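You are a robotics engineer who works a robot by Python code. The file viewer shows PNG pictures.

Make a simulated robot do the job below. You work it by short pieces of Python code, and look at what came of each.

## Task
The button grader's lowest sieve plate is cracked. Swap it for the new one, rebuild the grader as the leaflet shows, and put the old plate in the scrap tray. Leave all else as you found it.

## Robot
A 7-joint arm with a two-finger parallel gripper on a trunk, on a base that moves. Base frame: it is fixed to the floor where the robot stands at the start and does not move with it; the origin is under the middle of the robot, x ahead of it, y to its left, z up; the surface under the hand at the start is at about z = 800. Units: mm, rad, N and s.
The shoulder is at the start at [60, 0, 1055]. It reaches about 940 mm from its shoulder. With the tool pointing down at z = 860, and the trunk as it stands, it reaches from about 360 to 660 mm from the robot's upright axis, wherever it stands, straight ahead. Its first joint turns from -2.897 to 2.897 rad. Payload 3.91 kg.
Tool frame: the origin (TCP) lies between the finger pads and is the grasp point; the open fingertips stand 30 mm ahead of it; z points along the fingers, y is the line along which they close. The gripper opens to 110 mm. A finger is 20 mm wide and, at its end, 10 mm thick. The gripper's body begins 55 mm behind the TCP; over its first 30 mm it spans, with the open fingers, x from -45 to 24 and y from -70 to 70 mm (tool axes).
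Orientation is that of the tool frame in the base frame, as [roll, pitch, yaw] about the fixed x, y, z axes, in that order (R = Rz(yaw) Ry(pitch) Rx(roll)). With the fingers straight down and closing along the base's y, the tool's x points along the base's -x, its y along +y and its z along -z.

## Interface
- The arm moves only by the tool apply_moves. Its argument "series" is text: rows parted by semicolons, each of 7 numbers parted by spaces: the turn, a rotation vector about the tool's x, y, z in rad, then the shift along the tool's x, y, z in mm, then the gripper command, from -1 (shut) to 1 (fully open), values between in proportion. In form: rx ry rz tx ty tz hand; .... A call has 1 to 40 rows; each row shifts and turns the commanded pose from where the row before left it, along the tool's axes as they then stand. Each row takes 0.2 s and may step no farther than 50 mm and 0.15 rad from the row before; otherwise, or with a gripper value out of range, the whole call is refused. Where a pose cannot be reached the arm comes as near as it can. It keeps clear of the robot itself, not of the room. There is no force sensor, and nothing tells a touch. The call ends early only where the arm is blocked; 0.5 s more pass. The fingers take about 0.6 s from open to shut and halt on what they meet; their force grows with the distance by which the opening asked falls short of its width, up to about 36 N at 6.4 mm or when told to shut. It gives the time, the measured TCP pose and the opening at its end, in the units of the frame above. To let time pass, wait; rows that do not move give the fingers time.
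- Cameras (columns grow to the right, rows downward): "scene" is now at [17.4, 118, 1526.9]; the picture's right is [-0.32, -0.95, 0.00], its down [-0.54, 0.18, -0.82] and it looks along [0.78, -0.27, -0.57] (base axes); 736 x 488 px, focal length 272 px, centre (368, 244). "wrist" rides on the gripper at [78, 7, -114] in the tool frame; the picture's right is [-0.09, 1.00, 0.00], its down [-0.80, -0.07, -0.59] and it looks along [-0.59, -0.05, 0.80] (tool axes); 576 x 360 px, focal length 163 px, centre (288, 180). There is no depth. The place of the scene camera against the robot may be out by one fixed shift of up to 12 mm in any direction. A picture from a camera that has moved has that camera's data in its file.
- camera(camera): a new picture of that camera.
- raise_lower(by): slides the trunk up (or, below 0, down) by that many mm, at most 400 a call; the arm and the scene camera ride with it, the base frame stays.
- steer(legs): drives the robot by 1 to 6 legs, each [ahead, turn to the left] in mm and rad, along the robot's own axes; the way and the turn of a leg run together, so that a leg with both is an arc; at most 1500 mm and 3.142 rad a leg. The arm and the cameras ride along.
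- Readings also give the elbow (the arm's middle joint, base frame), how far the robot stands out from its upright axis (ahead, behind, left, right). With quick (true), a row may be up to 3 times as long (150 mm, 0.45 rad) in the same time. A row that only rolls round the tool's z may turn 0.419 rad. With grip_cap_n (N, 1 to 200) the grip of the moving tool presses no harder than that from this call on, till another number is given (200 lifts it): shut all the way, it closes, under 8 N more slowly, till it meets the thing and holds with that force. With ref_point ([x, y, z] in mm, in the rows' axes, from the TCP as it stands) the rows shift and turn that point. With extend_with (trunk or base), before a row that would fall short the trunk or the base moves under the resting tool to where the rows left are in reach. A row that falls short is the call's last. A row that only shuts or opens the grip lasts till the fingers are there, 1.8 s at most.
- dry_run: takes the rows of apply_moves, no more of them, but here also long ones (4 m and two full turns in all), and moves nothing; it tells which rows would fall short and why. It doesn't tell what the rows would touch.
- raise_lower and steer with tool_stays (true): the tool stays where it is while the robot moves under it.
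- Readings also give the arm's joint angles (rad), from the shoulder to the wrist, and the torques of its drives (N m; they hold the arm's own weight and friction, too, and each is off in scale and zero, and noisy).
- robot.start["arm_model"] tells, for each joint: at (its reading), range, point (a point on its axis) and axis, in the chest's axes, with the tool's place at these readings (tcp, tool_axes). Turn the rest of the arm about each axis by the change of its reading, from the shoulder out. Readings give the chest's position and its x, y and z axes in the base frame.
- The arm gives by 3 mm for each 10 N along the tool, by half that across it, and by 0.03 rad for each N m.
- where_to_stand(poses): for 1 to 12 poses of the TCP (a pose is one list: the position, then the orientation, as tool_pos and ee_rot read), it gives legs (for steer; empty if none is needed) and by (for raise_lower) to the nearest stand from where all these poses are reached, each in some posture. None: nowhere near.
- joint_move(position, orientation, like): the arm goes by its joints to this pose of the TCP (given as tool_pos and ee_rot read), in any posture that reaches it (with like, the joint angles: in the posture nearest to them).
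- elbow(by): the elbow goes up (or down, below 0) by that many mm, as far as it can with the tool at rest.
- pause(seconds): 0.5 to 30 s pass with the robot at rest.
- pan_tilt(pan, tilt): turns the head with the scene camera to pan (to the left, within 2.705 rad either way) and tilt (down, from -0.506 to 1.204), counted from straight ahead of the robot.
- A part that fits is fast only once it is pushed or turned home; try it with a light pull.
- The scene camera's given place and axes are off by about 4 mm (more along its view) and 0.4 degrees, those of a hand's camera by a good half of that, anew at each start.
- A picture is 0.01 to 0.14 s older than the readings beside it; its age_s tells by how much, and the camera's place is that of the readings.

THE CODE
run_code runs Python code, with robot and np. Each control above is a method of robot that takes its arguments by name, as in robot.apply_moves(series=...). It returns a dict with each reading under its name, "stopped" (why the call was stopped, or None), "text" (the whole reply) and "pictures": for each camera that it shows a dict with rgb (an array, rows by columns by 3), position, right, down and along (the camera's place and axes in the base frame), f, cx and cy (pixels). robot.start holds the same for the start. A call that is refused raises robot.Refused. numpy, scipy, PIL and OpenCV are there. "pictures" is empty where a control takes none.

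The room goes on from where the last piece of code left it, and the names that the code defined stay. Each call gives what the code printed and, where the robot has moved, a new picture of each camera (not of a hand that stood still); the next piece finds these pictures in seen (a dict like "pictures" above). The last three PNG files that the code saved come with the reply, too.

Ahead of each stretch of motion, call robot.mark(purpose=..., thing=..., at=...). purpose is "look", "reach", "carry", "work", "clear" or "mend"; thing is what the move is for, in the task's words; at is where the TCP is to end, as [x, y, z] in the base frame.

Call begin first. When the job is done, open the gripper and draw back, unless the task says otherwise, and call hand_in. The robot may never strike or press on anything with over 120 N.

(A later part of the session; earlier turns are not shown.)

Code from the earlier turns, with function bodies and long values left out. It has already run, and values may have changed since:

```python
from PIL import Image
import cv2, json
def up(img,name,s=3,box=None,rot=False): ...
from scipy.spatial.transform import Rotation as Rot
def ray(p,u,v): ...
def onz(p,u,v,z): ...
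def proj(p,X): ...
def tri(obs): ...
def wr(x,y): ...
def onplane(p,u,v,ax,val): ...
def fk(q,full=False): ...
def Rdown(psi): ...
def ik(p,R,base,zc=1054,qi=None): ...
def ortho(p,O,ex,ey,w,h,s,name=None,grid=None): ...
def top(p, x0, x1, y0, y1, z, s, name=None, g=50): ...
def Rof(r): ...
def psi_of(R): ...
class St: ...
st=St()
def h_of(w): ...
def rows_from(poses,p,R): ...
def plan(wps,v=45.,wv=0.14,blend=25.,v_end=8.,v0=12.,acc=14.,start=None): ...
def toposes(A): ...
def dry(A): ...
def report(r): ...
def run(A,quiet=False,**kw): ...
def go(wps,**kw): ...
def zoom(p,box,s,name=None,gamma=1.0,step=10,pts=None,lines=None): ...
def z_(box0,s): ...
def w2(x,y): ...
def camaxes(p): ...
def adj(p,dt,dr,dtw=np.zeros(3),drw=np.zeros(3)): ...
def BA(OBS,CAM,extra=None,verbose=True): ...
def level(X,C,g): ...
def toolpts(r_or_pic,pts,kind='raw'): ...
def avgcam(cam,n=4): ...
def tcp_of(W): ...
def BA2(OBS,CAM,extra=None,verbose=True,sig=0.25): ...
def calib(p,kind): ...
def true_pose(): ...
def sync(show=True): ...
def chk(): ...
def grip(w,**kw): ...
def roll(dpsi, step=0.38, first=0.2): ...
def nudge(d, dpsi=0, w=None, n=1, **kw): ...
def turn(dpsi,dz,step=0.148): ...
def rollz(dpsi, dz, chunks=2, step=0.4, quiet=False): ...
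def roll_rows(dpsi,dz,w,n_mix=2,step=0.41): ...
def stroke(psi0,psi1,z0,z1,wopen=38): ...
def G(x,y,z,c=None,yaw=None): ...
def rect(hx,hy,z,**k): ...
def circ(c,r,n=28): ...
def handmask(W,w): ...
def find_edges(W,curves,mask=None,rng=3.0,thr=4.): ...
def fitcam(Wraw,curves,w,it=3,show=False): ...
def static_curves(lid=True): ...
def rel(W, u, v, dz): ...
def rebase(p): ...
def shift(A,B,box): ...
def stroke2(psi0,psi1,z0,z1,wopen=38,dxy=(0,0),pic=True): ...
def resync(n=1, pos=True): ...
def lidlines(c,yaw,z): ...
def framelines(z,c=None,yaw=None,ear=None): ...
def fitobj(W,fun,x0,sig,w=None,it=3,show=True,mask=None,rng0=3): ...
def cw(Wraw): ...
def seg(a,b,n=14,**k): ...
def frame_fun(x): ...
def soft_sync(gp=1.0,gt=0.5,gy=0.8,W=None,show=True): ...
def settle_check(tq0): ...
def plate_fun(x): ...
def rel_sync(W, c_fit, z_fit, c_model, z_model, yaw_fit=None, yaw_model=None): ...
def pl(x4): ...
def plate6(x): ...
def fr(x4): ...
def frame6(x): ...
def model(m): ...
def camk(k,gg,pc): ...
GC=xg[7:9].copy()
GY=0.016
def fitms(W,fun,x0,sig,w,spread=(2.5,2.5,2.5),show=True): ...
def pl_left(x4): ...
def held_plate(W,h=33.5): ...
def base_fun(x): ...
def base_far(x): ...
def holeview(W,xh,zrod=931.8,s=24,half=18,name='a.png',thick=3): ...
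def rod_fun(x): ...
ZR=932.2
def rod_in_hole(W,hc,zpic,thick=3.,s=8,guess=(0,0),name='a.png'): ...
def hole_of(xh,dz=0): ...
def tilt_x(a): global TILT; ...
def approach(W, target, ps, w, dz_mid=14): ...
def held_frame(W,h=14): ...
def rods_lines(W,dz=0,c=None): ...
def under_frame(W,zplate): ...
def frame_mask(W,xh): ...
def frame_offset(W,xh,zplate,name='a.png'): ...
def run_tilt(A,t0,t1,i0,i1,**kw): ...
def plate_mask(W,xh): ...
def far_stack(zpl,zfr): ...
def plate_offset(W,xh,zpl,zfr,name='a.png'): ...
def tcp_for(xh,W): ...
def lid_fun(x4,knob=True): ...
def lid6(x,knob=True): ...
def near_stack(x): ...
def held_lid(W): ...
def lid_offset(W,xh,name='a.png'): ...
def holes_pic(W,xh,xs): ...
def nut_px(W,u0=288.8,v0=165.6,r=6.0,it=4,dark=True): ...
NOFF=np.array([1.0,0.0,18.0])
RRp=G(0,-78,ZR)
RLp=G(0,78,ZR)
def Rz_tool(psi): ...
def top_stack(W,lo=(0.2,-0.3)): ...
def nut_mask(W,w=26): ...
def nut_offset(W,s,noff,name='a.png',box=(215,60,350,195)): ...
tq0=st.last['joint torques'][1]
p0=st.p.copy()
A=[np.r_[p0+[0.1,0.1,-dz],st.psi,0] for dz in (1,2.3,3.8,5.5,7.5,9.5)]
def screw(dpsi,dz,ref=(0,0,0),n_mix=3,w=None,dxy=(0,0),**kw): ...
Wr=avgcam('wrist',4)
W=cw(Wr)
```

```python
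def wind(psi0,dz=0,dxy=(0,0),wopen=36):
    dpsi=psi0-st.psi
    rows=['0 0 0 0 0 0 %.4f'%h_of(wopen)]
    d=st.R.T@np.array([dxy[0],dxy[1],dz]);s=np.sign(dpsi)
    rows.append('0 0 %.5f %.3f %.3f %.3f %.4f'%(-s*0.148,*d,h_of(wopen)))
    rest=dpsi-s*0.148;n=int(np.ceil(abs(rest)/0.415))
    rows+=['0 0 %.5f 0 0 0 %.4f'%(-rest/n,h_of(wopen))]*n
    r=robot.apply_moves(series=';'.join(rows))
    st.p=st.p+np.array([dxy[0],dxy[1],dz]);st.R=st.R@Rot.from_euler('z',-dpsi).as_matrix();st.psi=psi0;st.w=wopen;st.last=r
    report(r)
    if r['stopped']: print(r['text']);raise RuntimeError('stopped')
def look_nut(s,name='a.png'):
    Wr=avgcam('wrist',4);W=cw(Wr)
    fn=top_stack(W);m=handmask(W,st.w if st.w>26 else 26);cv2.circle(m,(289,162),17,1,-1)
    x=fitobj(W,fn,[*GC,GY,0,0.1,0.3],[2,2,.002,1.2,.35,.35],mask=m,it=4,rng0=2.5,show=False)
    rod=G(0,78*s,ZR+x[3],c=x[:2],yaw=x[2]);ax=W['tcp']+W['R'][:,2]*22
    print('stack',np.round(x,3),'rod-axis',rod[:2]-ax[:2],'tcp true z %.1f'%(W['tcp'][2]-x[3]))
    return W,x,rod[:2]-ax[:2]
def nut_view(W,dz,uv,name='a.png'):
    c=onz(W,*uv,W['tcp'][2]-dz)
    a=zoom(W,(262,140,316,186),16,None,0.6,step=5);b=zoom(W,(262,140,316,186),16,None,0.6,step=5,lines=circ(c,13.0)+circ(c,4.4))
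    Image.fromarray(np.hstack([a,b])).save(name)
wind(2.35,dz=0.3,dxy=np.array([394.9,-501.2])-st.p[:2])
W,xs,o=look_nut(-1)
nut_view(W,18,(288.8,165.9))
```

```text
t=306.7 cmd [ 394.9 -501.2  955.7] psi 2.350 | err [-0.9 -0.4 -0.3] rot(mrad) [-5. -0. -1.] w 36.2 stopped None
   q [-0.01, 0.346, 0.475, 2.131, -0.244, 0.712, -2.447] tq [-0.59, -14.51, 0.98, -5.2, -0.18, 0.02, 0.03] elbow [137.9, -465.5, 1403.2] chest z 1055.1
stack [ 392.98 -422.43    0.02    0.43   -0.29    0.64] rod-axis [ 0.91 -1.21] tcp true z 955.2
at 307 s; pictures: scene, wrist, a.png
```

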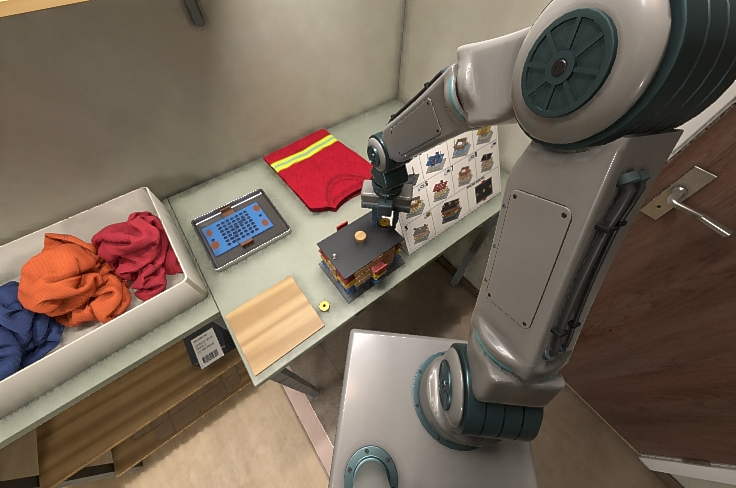

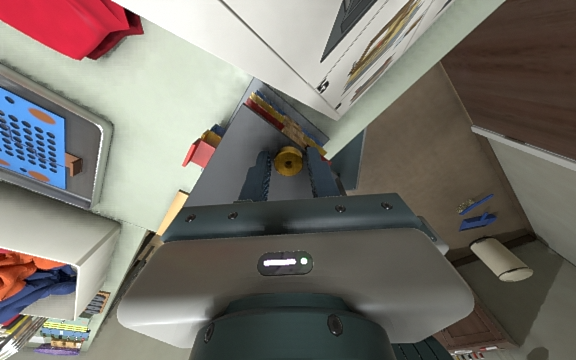

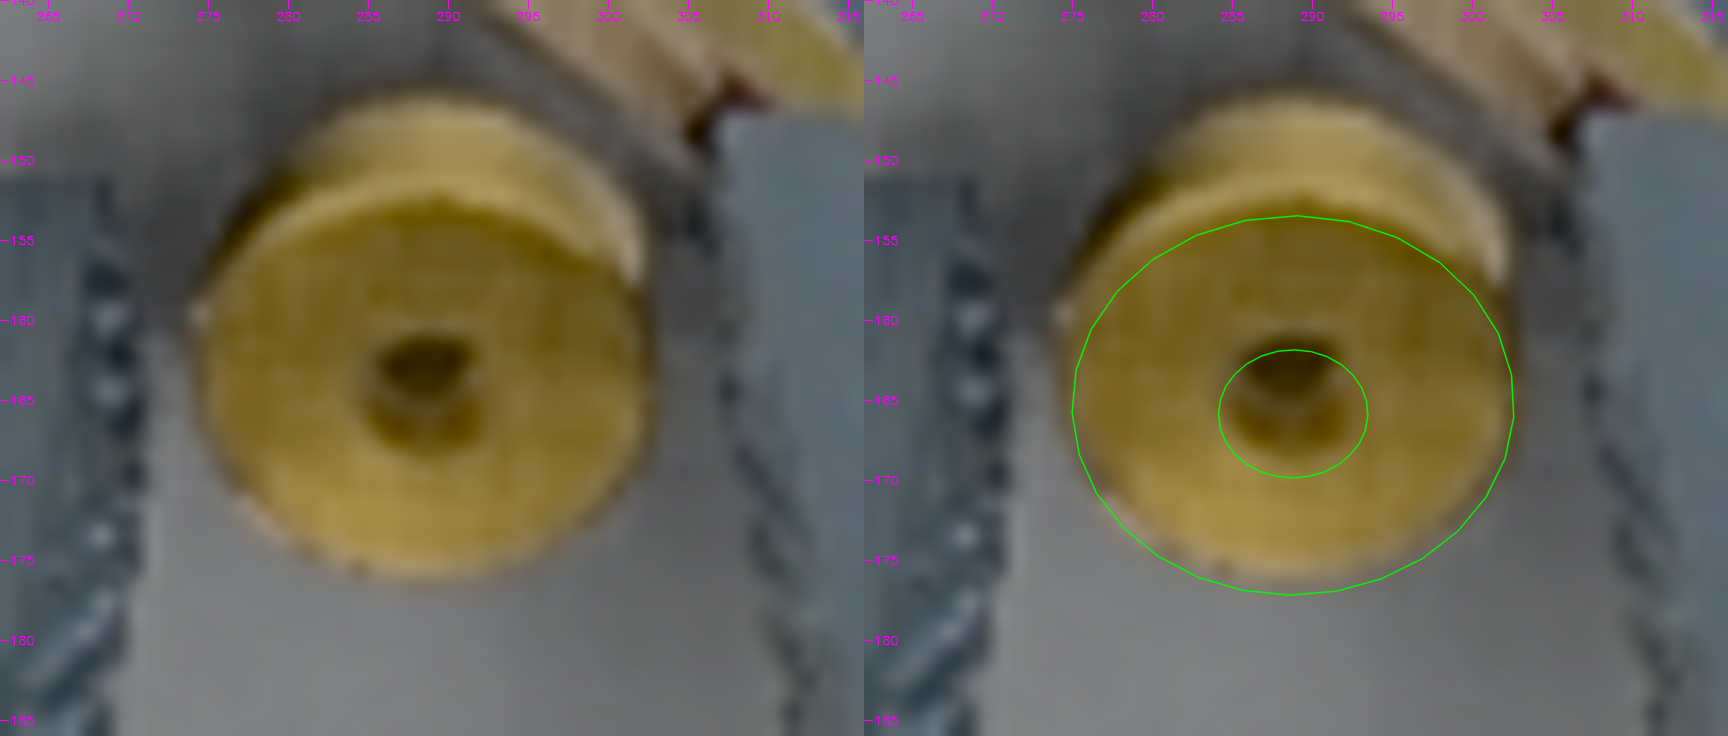

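```python
def close_screw(dpsi,dz,ref,w=0,n_mix=3):
    rows=['0 0 0 0 0 0 %.4f'%h_of(w)]+roll_rows(dpsi,dz,w,n_mix=n_mix)
    ref=np.array(ref,float)
    r=robot.apply_moves(series=';'.join(rows),ref_point=ref.tolist())
    c=st.p+st.R@ref-st.R[:,2]*dz
    st.R=st.R@Rot.from_euler('z',-dpsi).as_matrix();st.psi+=dpsi;st.p=c-st.R@ref;st.w=w;st.last=r
    report(r)
    if r['stopped']: print(r['text']);raise RuntimeError('stopped')
    return c
def ref_of(W,o): 
    v=W['R'].T@np.r_[o,0];return np.array([v[0],0,0.]),v[1]
ref,side=ref_of(W,o);print(ref,side)
c=close_screw(-5.75,-1.2,ref*0.9)
W,xs,o=look_nut(-1);print(c)
nut_view(W,17,(288.7,164.9))
```

```text
[1.5 0.  0. ] 0.196686116917616
t=310.7 cmd [ 394.54 -501.81  954.5 ] psi -3.400 | err [-0.84  0.51 -0.1 ] rot(mrad) [ 6. -0.  0.] w 26.5 stopped None
   q [-1.068, 0.417, -0.775, 2.131, 0.436, 0.754, 2.663] tq [0.89, -14.59, -2.23, -4.77, -0.45, 0.27, 0.08] elbow [185.0, -335.1, 1393.9] chest z 1054.8
stack [ 392.14 -421.45    0.01   -1.22   -0.02    0.73] rod-axis [ 0.47 -0.15] tcp true z 953.8
[ 395.85 -502.16  954.5 ]
at 311 s; pictures: scene, wrist, a.png
```

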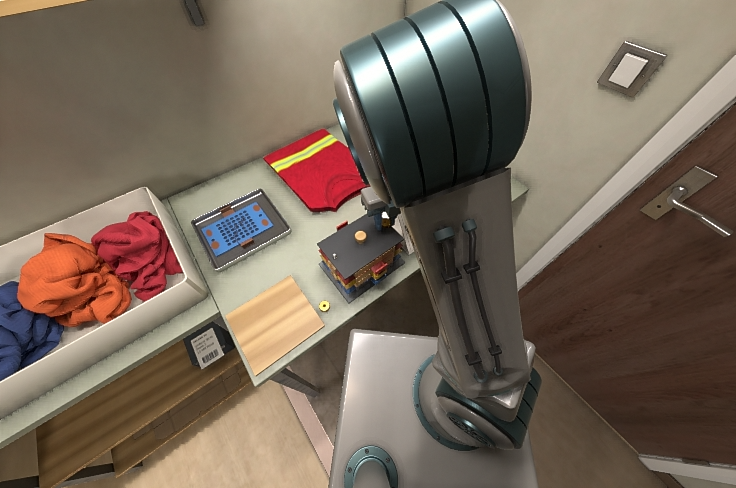

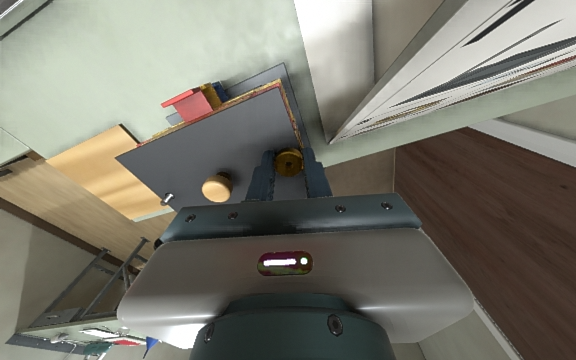

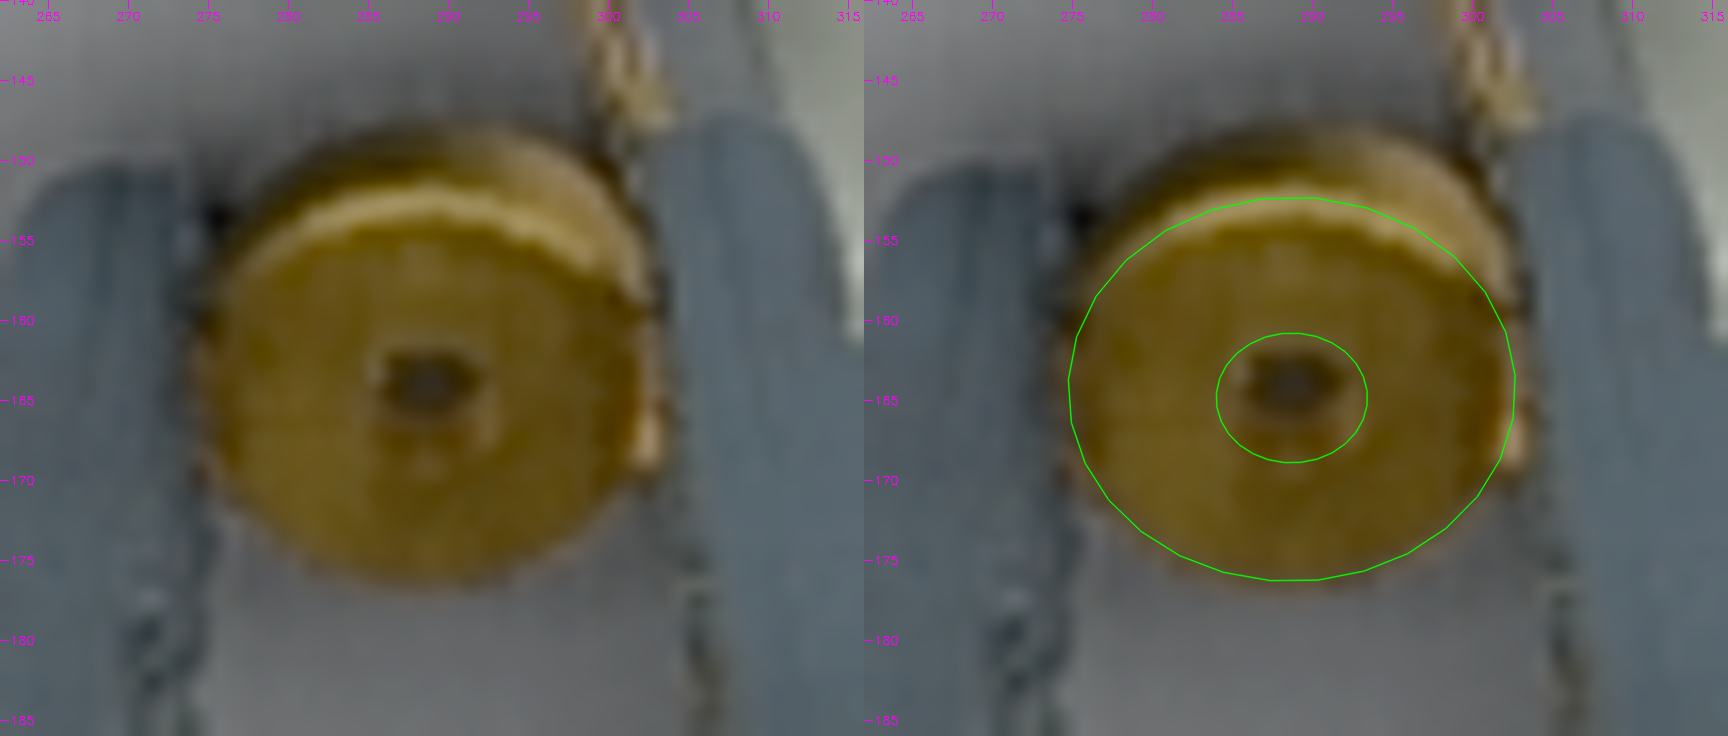

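```python
AX=np.array([395.6,-501.9]);ims=[]
for k in range(2):
    wind(2.35,dz=0.0,dxy=AX-st.p[:2])
    W,xs,o=look_nut(-1);ims.append(zoom(W,(262,140,316,186),12,None,0.6,step=5))
    ref,side=ref_of(W,o);print(ref,side)
    assert abs(side)<1.6 and abs(ref[0])<2.5
    c=close_screw(-5.75,-1.15,ref*0.6)
    W,xs,o=look_nut(-1);ims.append(zoom(W,(262,140,316,186),12,None,0.6,step=5))
    if abs(st.last['joint torques'][6])>0.25: print('torque');break
Image.fromarray(np.vstack([np.hstack(ims[i:i+2]) for i in range(0,len(ims),2)])).save('a.png')
```

```text
t=314.5 cmd [ 395.6 -501.9  954.5] psi 2.350 | err [-0.9 -0.1 -0.2] rot(mrad) [-4.  1. -3.] w 35.2 stopped None
   q [-0.003, 0.353, 0.483, 2.128, -0.253, 0.716, -2.44] tq [-0.22, -15.61, 1.18, -5.18, 0.05, 0.08, 0.07] elbow [140.2, -467.9, 1398.4] chest z 1053.6
stack [ 392.77 -421.37    0.01    0.3    -0.18    0.4 ] rod-axis [-0.12  0.12] tcp true z 954.7
[-0.17  0.    0.  ] 0.0037923390755498247
t=318.6 cmd [ 395.63 -501.85  953.35] psi -3.400 | err [-0.53  1.05 -0.35] rot(mrad) [ 3. -1. -7.] w 26.7 stopped None
   q [-1.089, 0.429, -0.799, 2.129, 0.456, 0.757, 2.656] tq [-0.64, -14.64, -1.81, -5.28, 0.19, -0.07, 0.11] elbow [192.2, -335.5, 1389.7] chest z 1054.0
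stack [ 392.22 -422.78    0.02    0.31    0.07    0.78] rod-axis [-0.16 -0.  ] tcp true z 952.9
t=322.6 cmd [ 395.6  -501.9   953.35] psi 2.350 | err [-0.7   1.1  -0.85] rot(mrad) [ 1. -1. -2.] w 35.7 stopped None
   q [-0.002, 0.356, 0.482, 2.129, -0.25, 0.709, -2.447] tq [-0.17, -16.29, 1.29, -4.88, -0.09, 0.23, 0.05] elbow [141.0, -469.5, 1399.0] chest z 1054.1
stack [ 392.15 -422.53    0.02    0.42   -0.2     0.73] rod-axis [-0.1  -0.48] tcp true z 951.8
[0.27 0.   0.  ] 0.4106716261943278
t=326.6 cmd [ 395.56 -501.97  952.2 ] psi -3.400 | err [-1.36  1.17  0.  ] rot(mrad) [ 4.  2. -5.] w 25.3 stopped None
   q [-1.075, 0.426, -0.782, 2.129, 0.443, 0.754, 2.662] tq [-0.61, -14.91, -1.91, -6.62, 0.07, -0.61, 0.12] elbow [190.9, -338.0, 1389.6] chest z 1053.7
stack [ 392.99 -422.54    0.01   -0.33    0.1    -0.55] rod-axis [ 0.72 -0.15] tcp true z 951.2
at 327 s; pictures: scene, wrist, a.png
```

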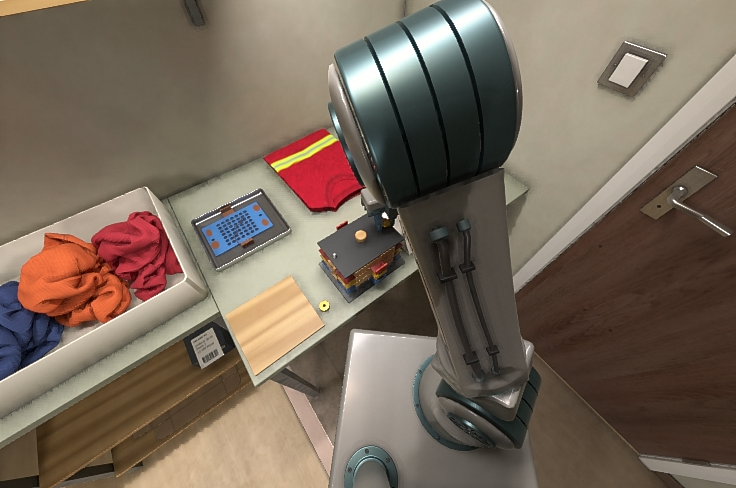

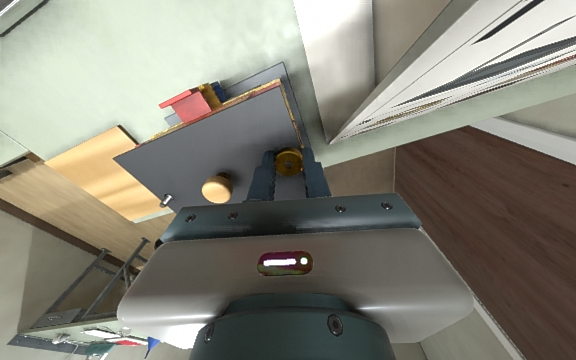

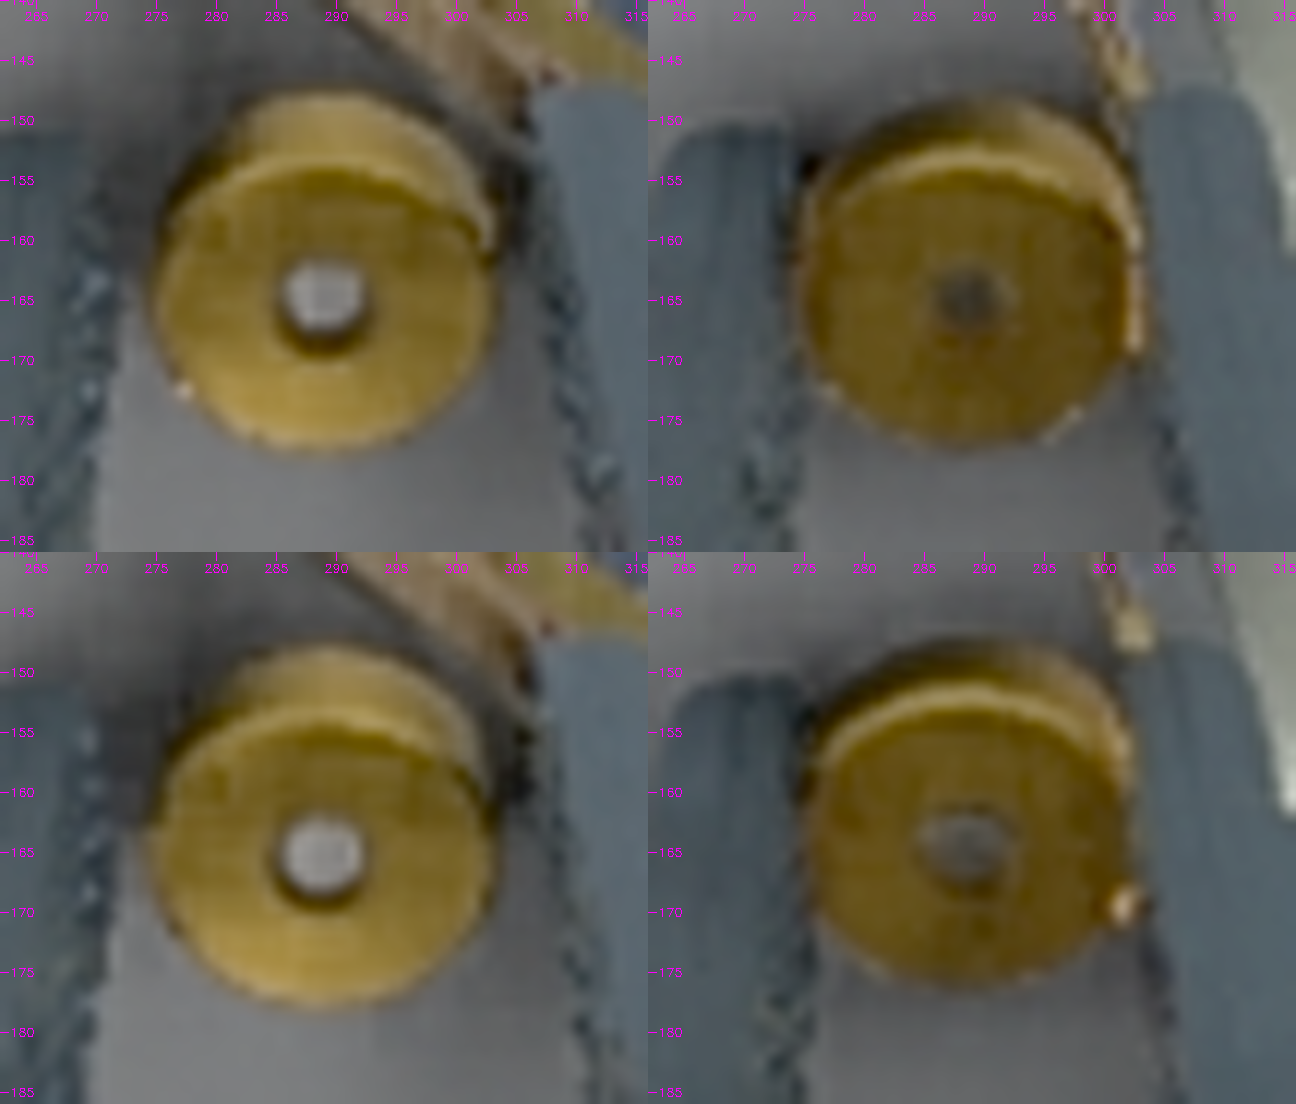

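```python
wind(2.35,dz=0.0,dxy=AX-st.p[:2])
W,xs,o=look_nut(-1);ims=[zoom(W,(262,140,316,186),14,None,0.6,step=5)]
ref,side=ref_of(W,o);print(ref,side);ref=ref*0.6
assert abs(side)<1.6 and abs(ref[0])<2.5
def run_down(total,ref,chunk=1.92,cap=16,lim=0.22,first=True):
    done=0
    while done<total-1e-6:
        dp=min(chunk,total-done);dz=dp*0.2
        n=int(np.ceil((dp-0.148)/0.415))
        rows=(['0 0 0 0 0 0 -1'] if first else [])+['0 0 0.148 0 0 %.3f -1'%dz]+['0 0 %.5f 0 0 0 -1'%((dp-0.148)/n)]*n;first=False
        r=robot.apply_moves(series=';'.join(rows),ref_point=np.array(ref,float).tolist(),grip_cap_n=cap)
        c=st.p+st.R@ref-st.R[:,2]*dz
        st.R=st.R@Rot.from_euler('z',dp).as_matrix();st.psi-=dp;st.p=c-st.R@ref;st.w=0;st.last=r;done+=dp
        report(r)
        if r['stopped']: print(r['text']);return 'stopped'
        if abs(r['joint torques'][6])>lim: return 'tight'
    return 'free'
res=run_down(5.75,ref);print(res)
W,xs,o=look_nut(-1);ims.append(zoom(W,(262,140,316,186),14,None,0.6,step=5))
Image.fromarray(np.hstack(ims)).save('a.png')
```

```text
t=330.5 cmd [ 395.6 -501.9  952.2] psi 2.350 | err [-0.6  1.1 -0.3] rot(mrad) [3. 0. 5.] w 35.9 stopped None
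   q [-0.01, 0.356, 0.471, 2.129, -0.241, 0.707, -2.461] tq [0.05, -15.31, 1.09, -5.25, -0.06, 0.02, 0.12] elbow [143.4, -465.3, 1399.2] chest z 1053.7
stack [ 392.18 -421.01    0.02    0.41   -0.82    0.99] rod-axis [0.72 0.13] tcp true z 952.0
[0.41 0.   0.  ] -0.6040349485827987
t=333.2 cmd [ 396.   -501.97  952.58] psi 0.430 | err [-1.    1.17 -0.78] rot(mrad) [ -1.   1. -10.] w 25.6 stopped None
   q [-0.356, 0.325, 0.073, 2.129, -0.038, 0.691, -0.714] tq [-0.12, -16.21, 0.31, -6.12, -0.3, -0.52, 0.14] elbow [153.3, -423.7, 1401.0] chest z 1053.7
t=334.8 cmd [ 395.79 -502.32  952.97] psi -1.490 | err [-1.59  1.42 -1.97] rot(mrad) [  5.   1. -11.] w 25.6 stopped None
   q [-0.726, 0.342, -0.361, 2.129, 0.19, 0.703, 0.99] tq [0.67, -14.85, -1.07, -4.42, -0.65, -0.13, 0.14] elbow [170.2, -386.1, 1401.7] chest z 1053.5
t=336.7 cmd [ 395.53 -502.01  953.35] psi -3.400 | err [-3.23  0.81  0.15] rot(mrad) [ 5.  6. -3.] w 25.6 stopped None
   q [-1.075, 0.424, -0.784, 2.129, 0.443, 0.761, 2.658] tq [-0.83, -15.05, -1.42, -6.11, 1.04, -1.46, 0.36] elbow [187.0, -335.8, 1392.1] chest z 1053.4
tight
stack [ 393.86 -422.22    0.02   -1.09   -0.35    1.46] rod-axis [ 2.68 -0.68] tcp true z 952.5
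at 337 s; pictures: scene, wrist, a.png
```

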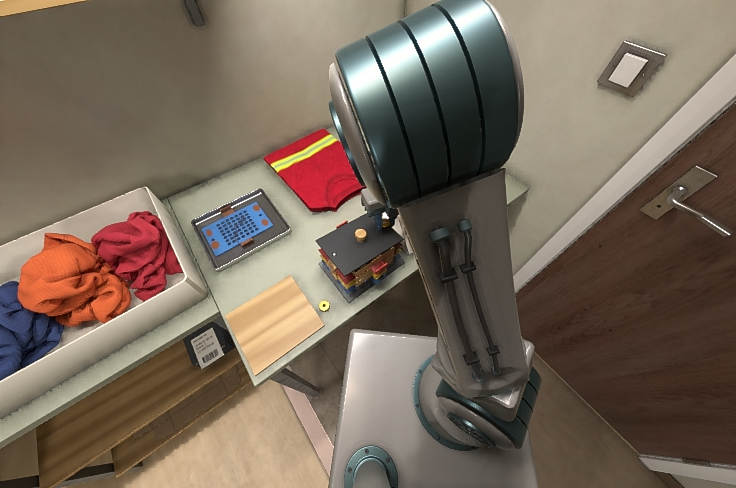

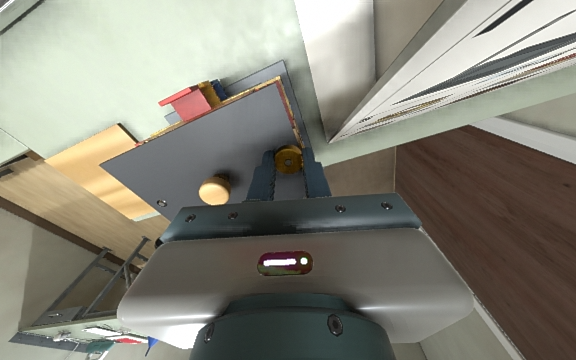

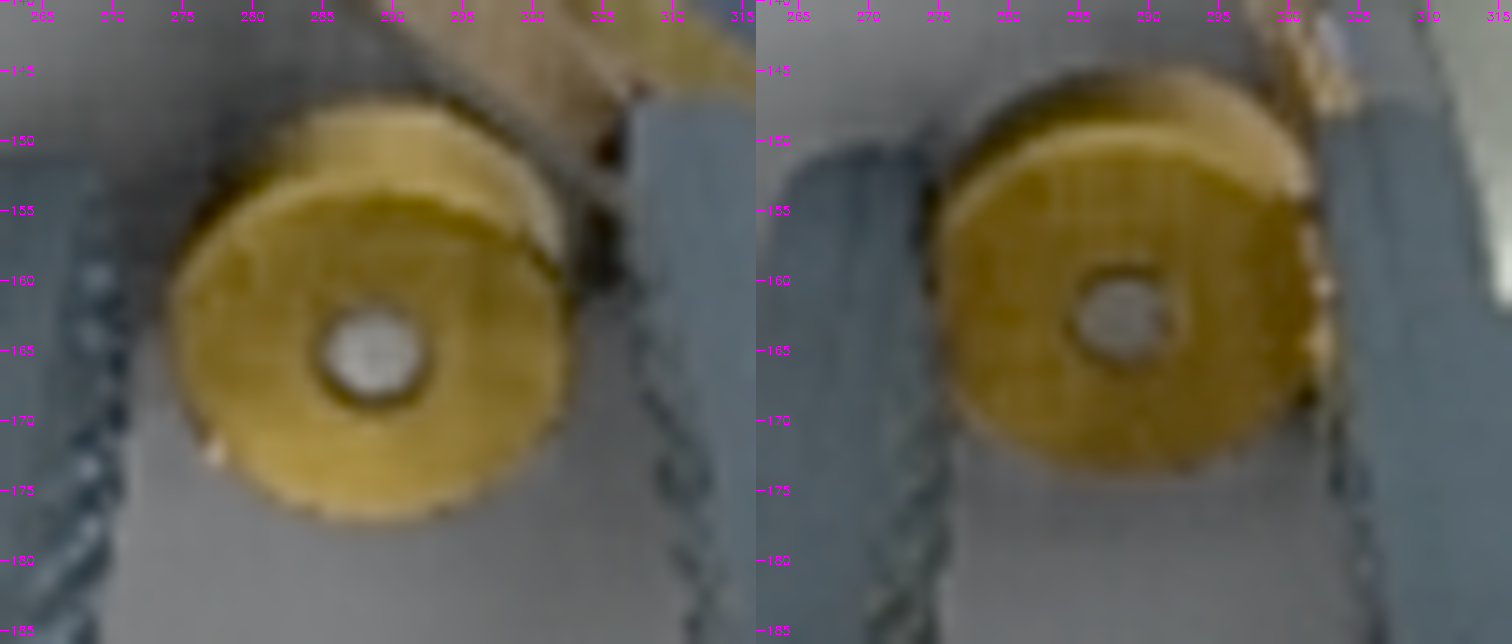

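```python
st.p[2]-=2.3   # sign slip in the bookkeeping of the last stroke
S=avgcam('scene',5);Sc=calib(S,'scene')
_=zoom(Sc,(305,195,415,305),14,'b.png',0.8,lines=lidlines(GC,GY,917.4))
Wr=avgcam('wrist',5);W=cw(Wr)
_=zoom(W,(85,50,335,230),7,'a.png',0.7,lines=lidlines(GC,GY,917.4)+circ(RLp,3))
print(st.last['joint torques'],st.last['tool_pos'],W['tcp'],st.p)
```

```text
[-0.83, -15.05, -1.42, -6.11, 1.04, -1.46, 0.36] [392.3, -501.2, 953.5] [ 392.83 -499.69  951.39] [ 395.53 -502.01  951.05]
at 337 s; pictures: b.png, a.png
```

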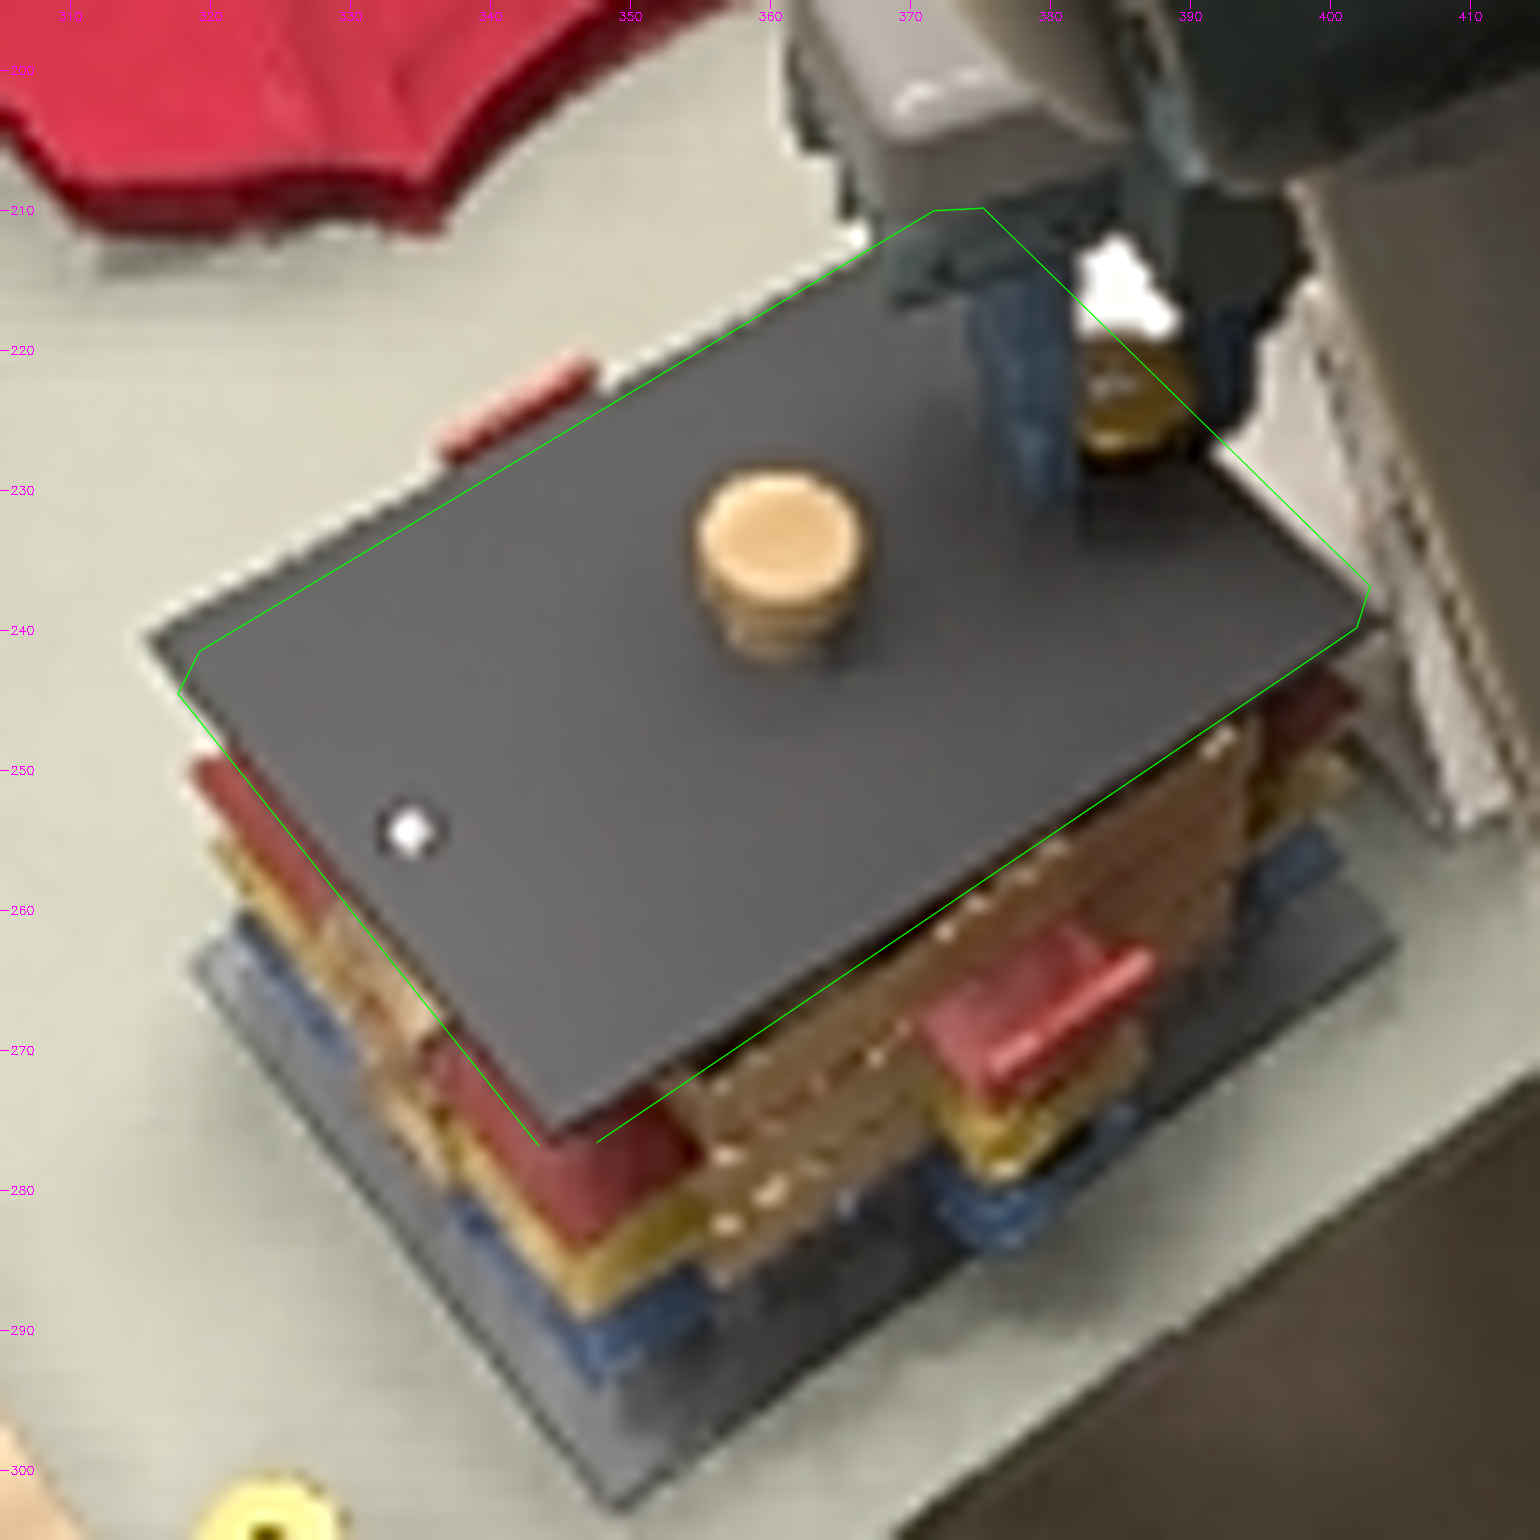

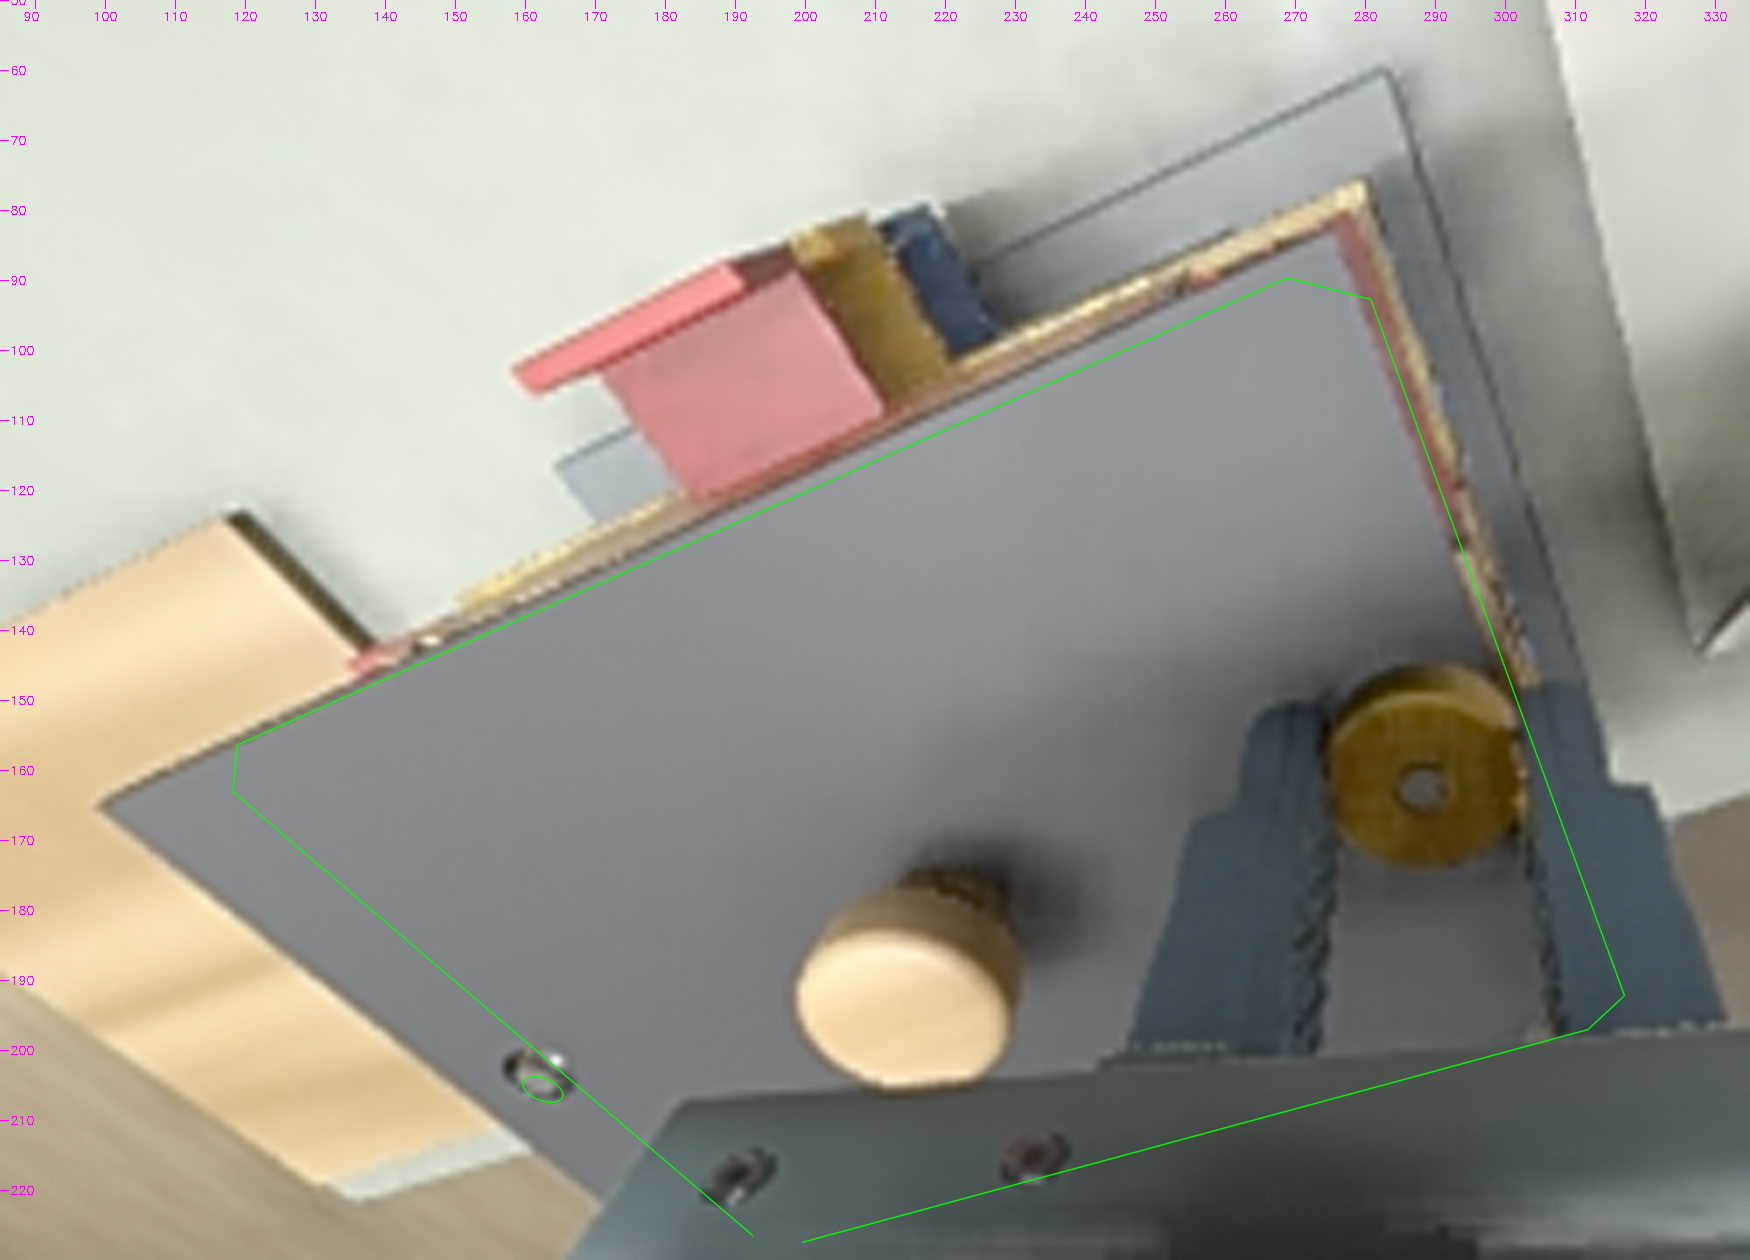

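```python
def lid_tilt(W,t0,name='a.png',box=(85,30,500,230),s=4):
    # lid hinged on the frame's right edge; returns the lift at the left hole
    m=nut_mask(W,max(st.w,26))
    def fun(x):
        cx,cy,yaw,dz,t=x;k=dict(c=(cx,cy),yaw=yaw);P=G(0,-62,912.4+dz,**k);Rr=Rot.from_rotvec(t*np.array([np.cos(yaw),np.sin(yaw),0])).as_matrix()
        L=[seg((62*s_,-90,917.4+dz),(62*s_,90,917.4+dz),50,**k) for s_ in(1,-1)]+[seg((-60,92*s_,917.4+dz),(60,92*s_,917.4+dz),40,**k) for s_ in(1,-1)]+circ(G(0,0,942.4+dz,**k),12.5)
        return [(np.array(c)-P)@Rr.T+P for c in L]
    best=None
    for t in t0:
        try: x=fitobj(W,fun,[*GC,GY,0,t],[1,1,.003,.8,.05],mask=m,it=4,rng0=2.5,show=False)
        except Exception: continue
        cv=fun(x);E=find_edges(W,cv,m,rng=1.0);sc=sum(np.exp(-(((proj(W,cv[c][i])-u)@n)/0.4)**2) for c,i,u,n in E)
        if best is None or sc>best[0]: best=(sc,x)
    x=best[1];print('lid',np.round(x,4),'lift at left hole %.1f'%(140*x[4]),'score %.0f'%best[0])
    if name: _=zoom(W,box,s,name,0.7,lines=fun(x))
    return 140*x[4]
print(lid_tilt(W,[0.06,0.075,0.09,0.105],name=None))
robot.mark(purpose='mend',thing='first nut, back it off till the lid lies flat',at=[RRp[0],RRp[1],952])
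grip(35,grip_cap_n=200)
W1,xs,o=look_nut(-1);print(lid_tilt(W1,[0.0,0.02,0.04,0.06,0.075,0.09,0.105],name='b.png'))
print(st.last['joint torques'],st.last['tool_pos'])
nut_view(W1,18,(288.8,165.6))
```

```text
lid [ 394.23 -420.15    0.01   -2.97    0.11] lift at left hole 15.4 score 78
15.412090059318638
grip -> 35.0 t 337.3 None
stack [ 392.43 -422.45    0.02   -0.97   -0.39    1.31] rod-axis [1.4  0.46] tcp true z 952.7
lid [ 393.11 -423.78    0.01    0.38    0.11] lift at left hole 14.8 score 67
14.787415512655883
[-0.46, -12.84, -0.62, -5.31, 0.8, -0.66, 0.15] [393.0, -502.2, 952.9]
at 337 s; pictures: scene, wrist, b.png, a.png
```

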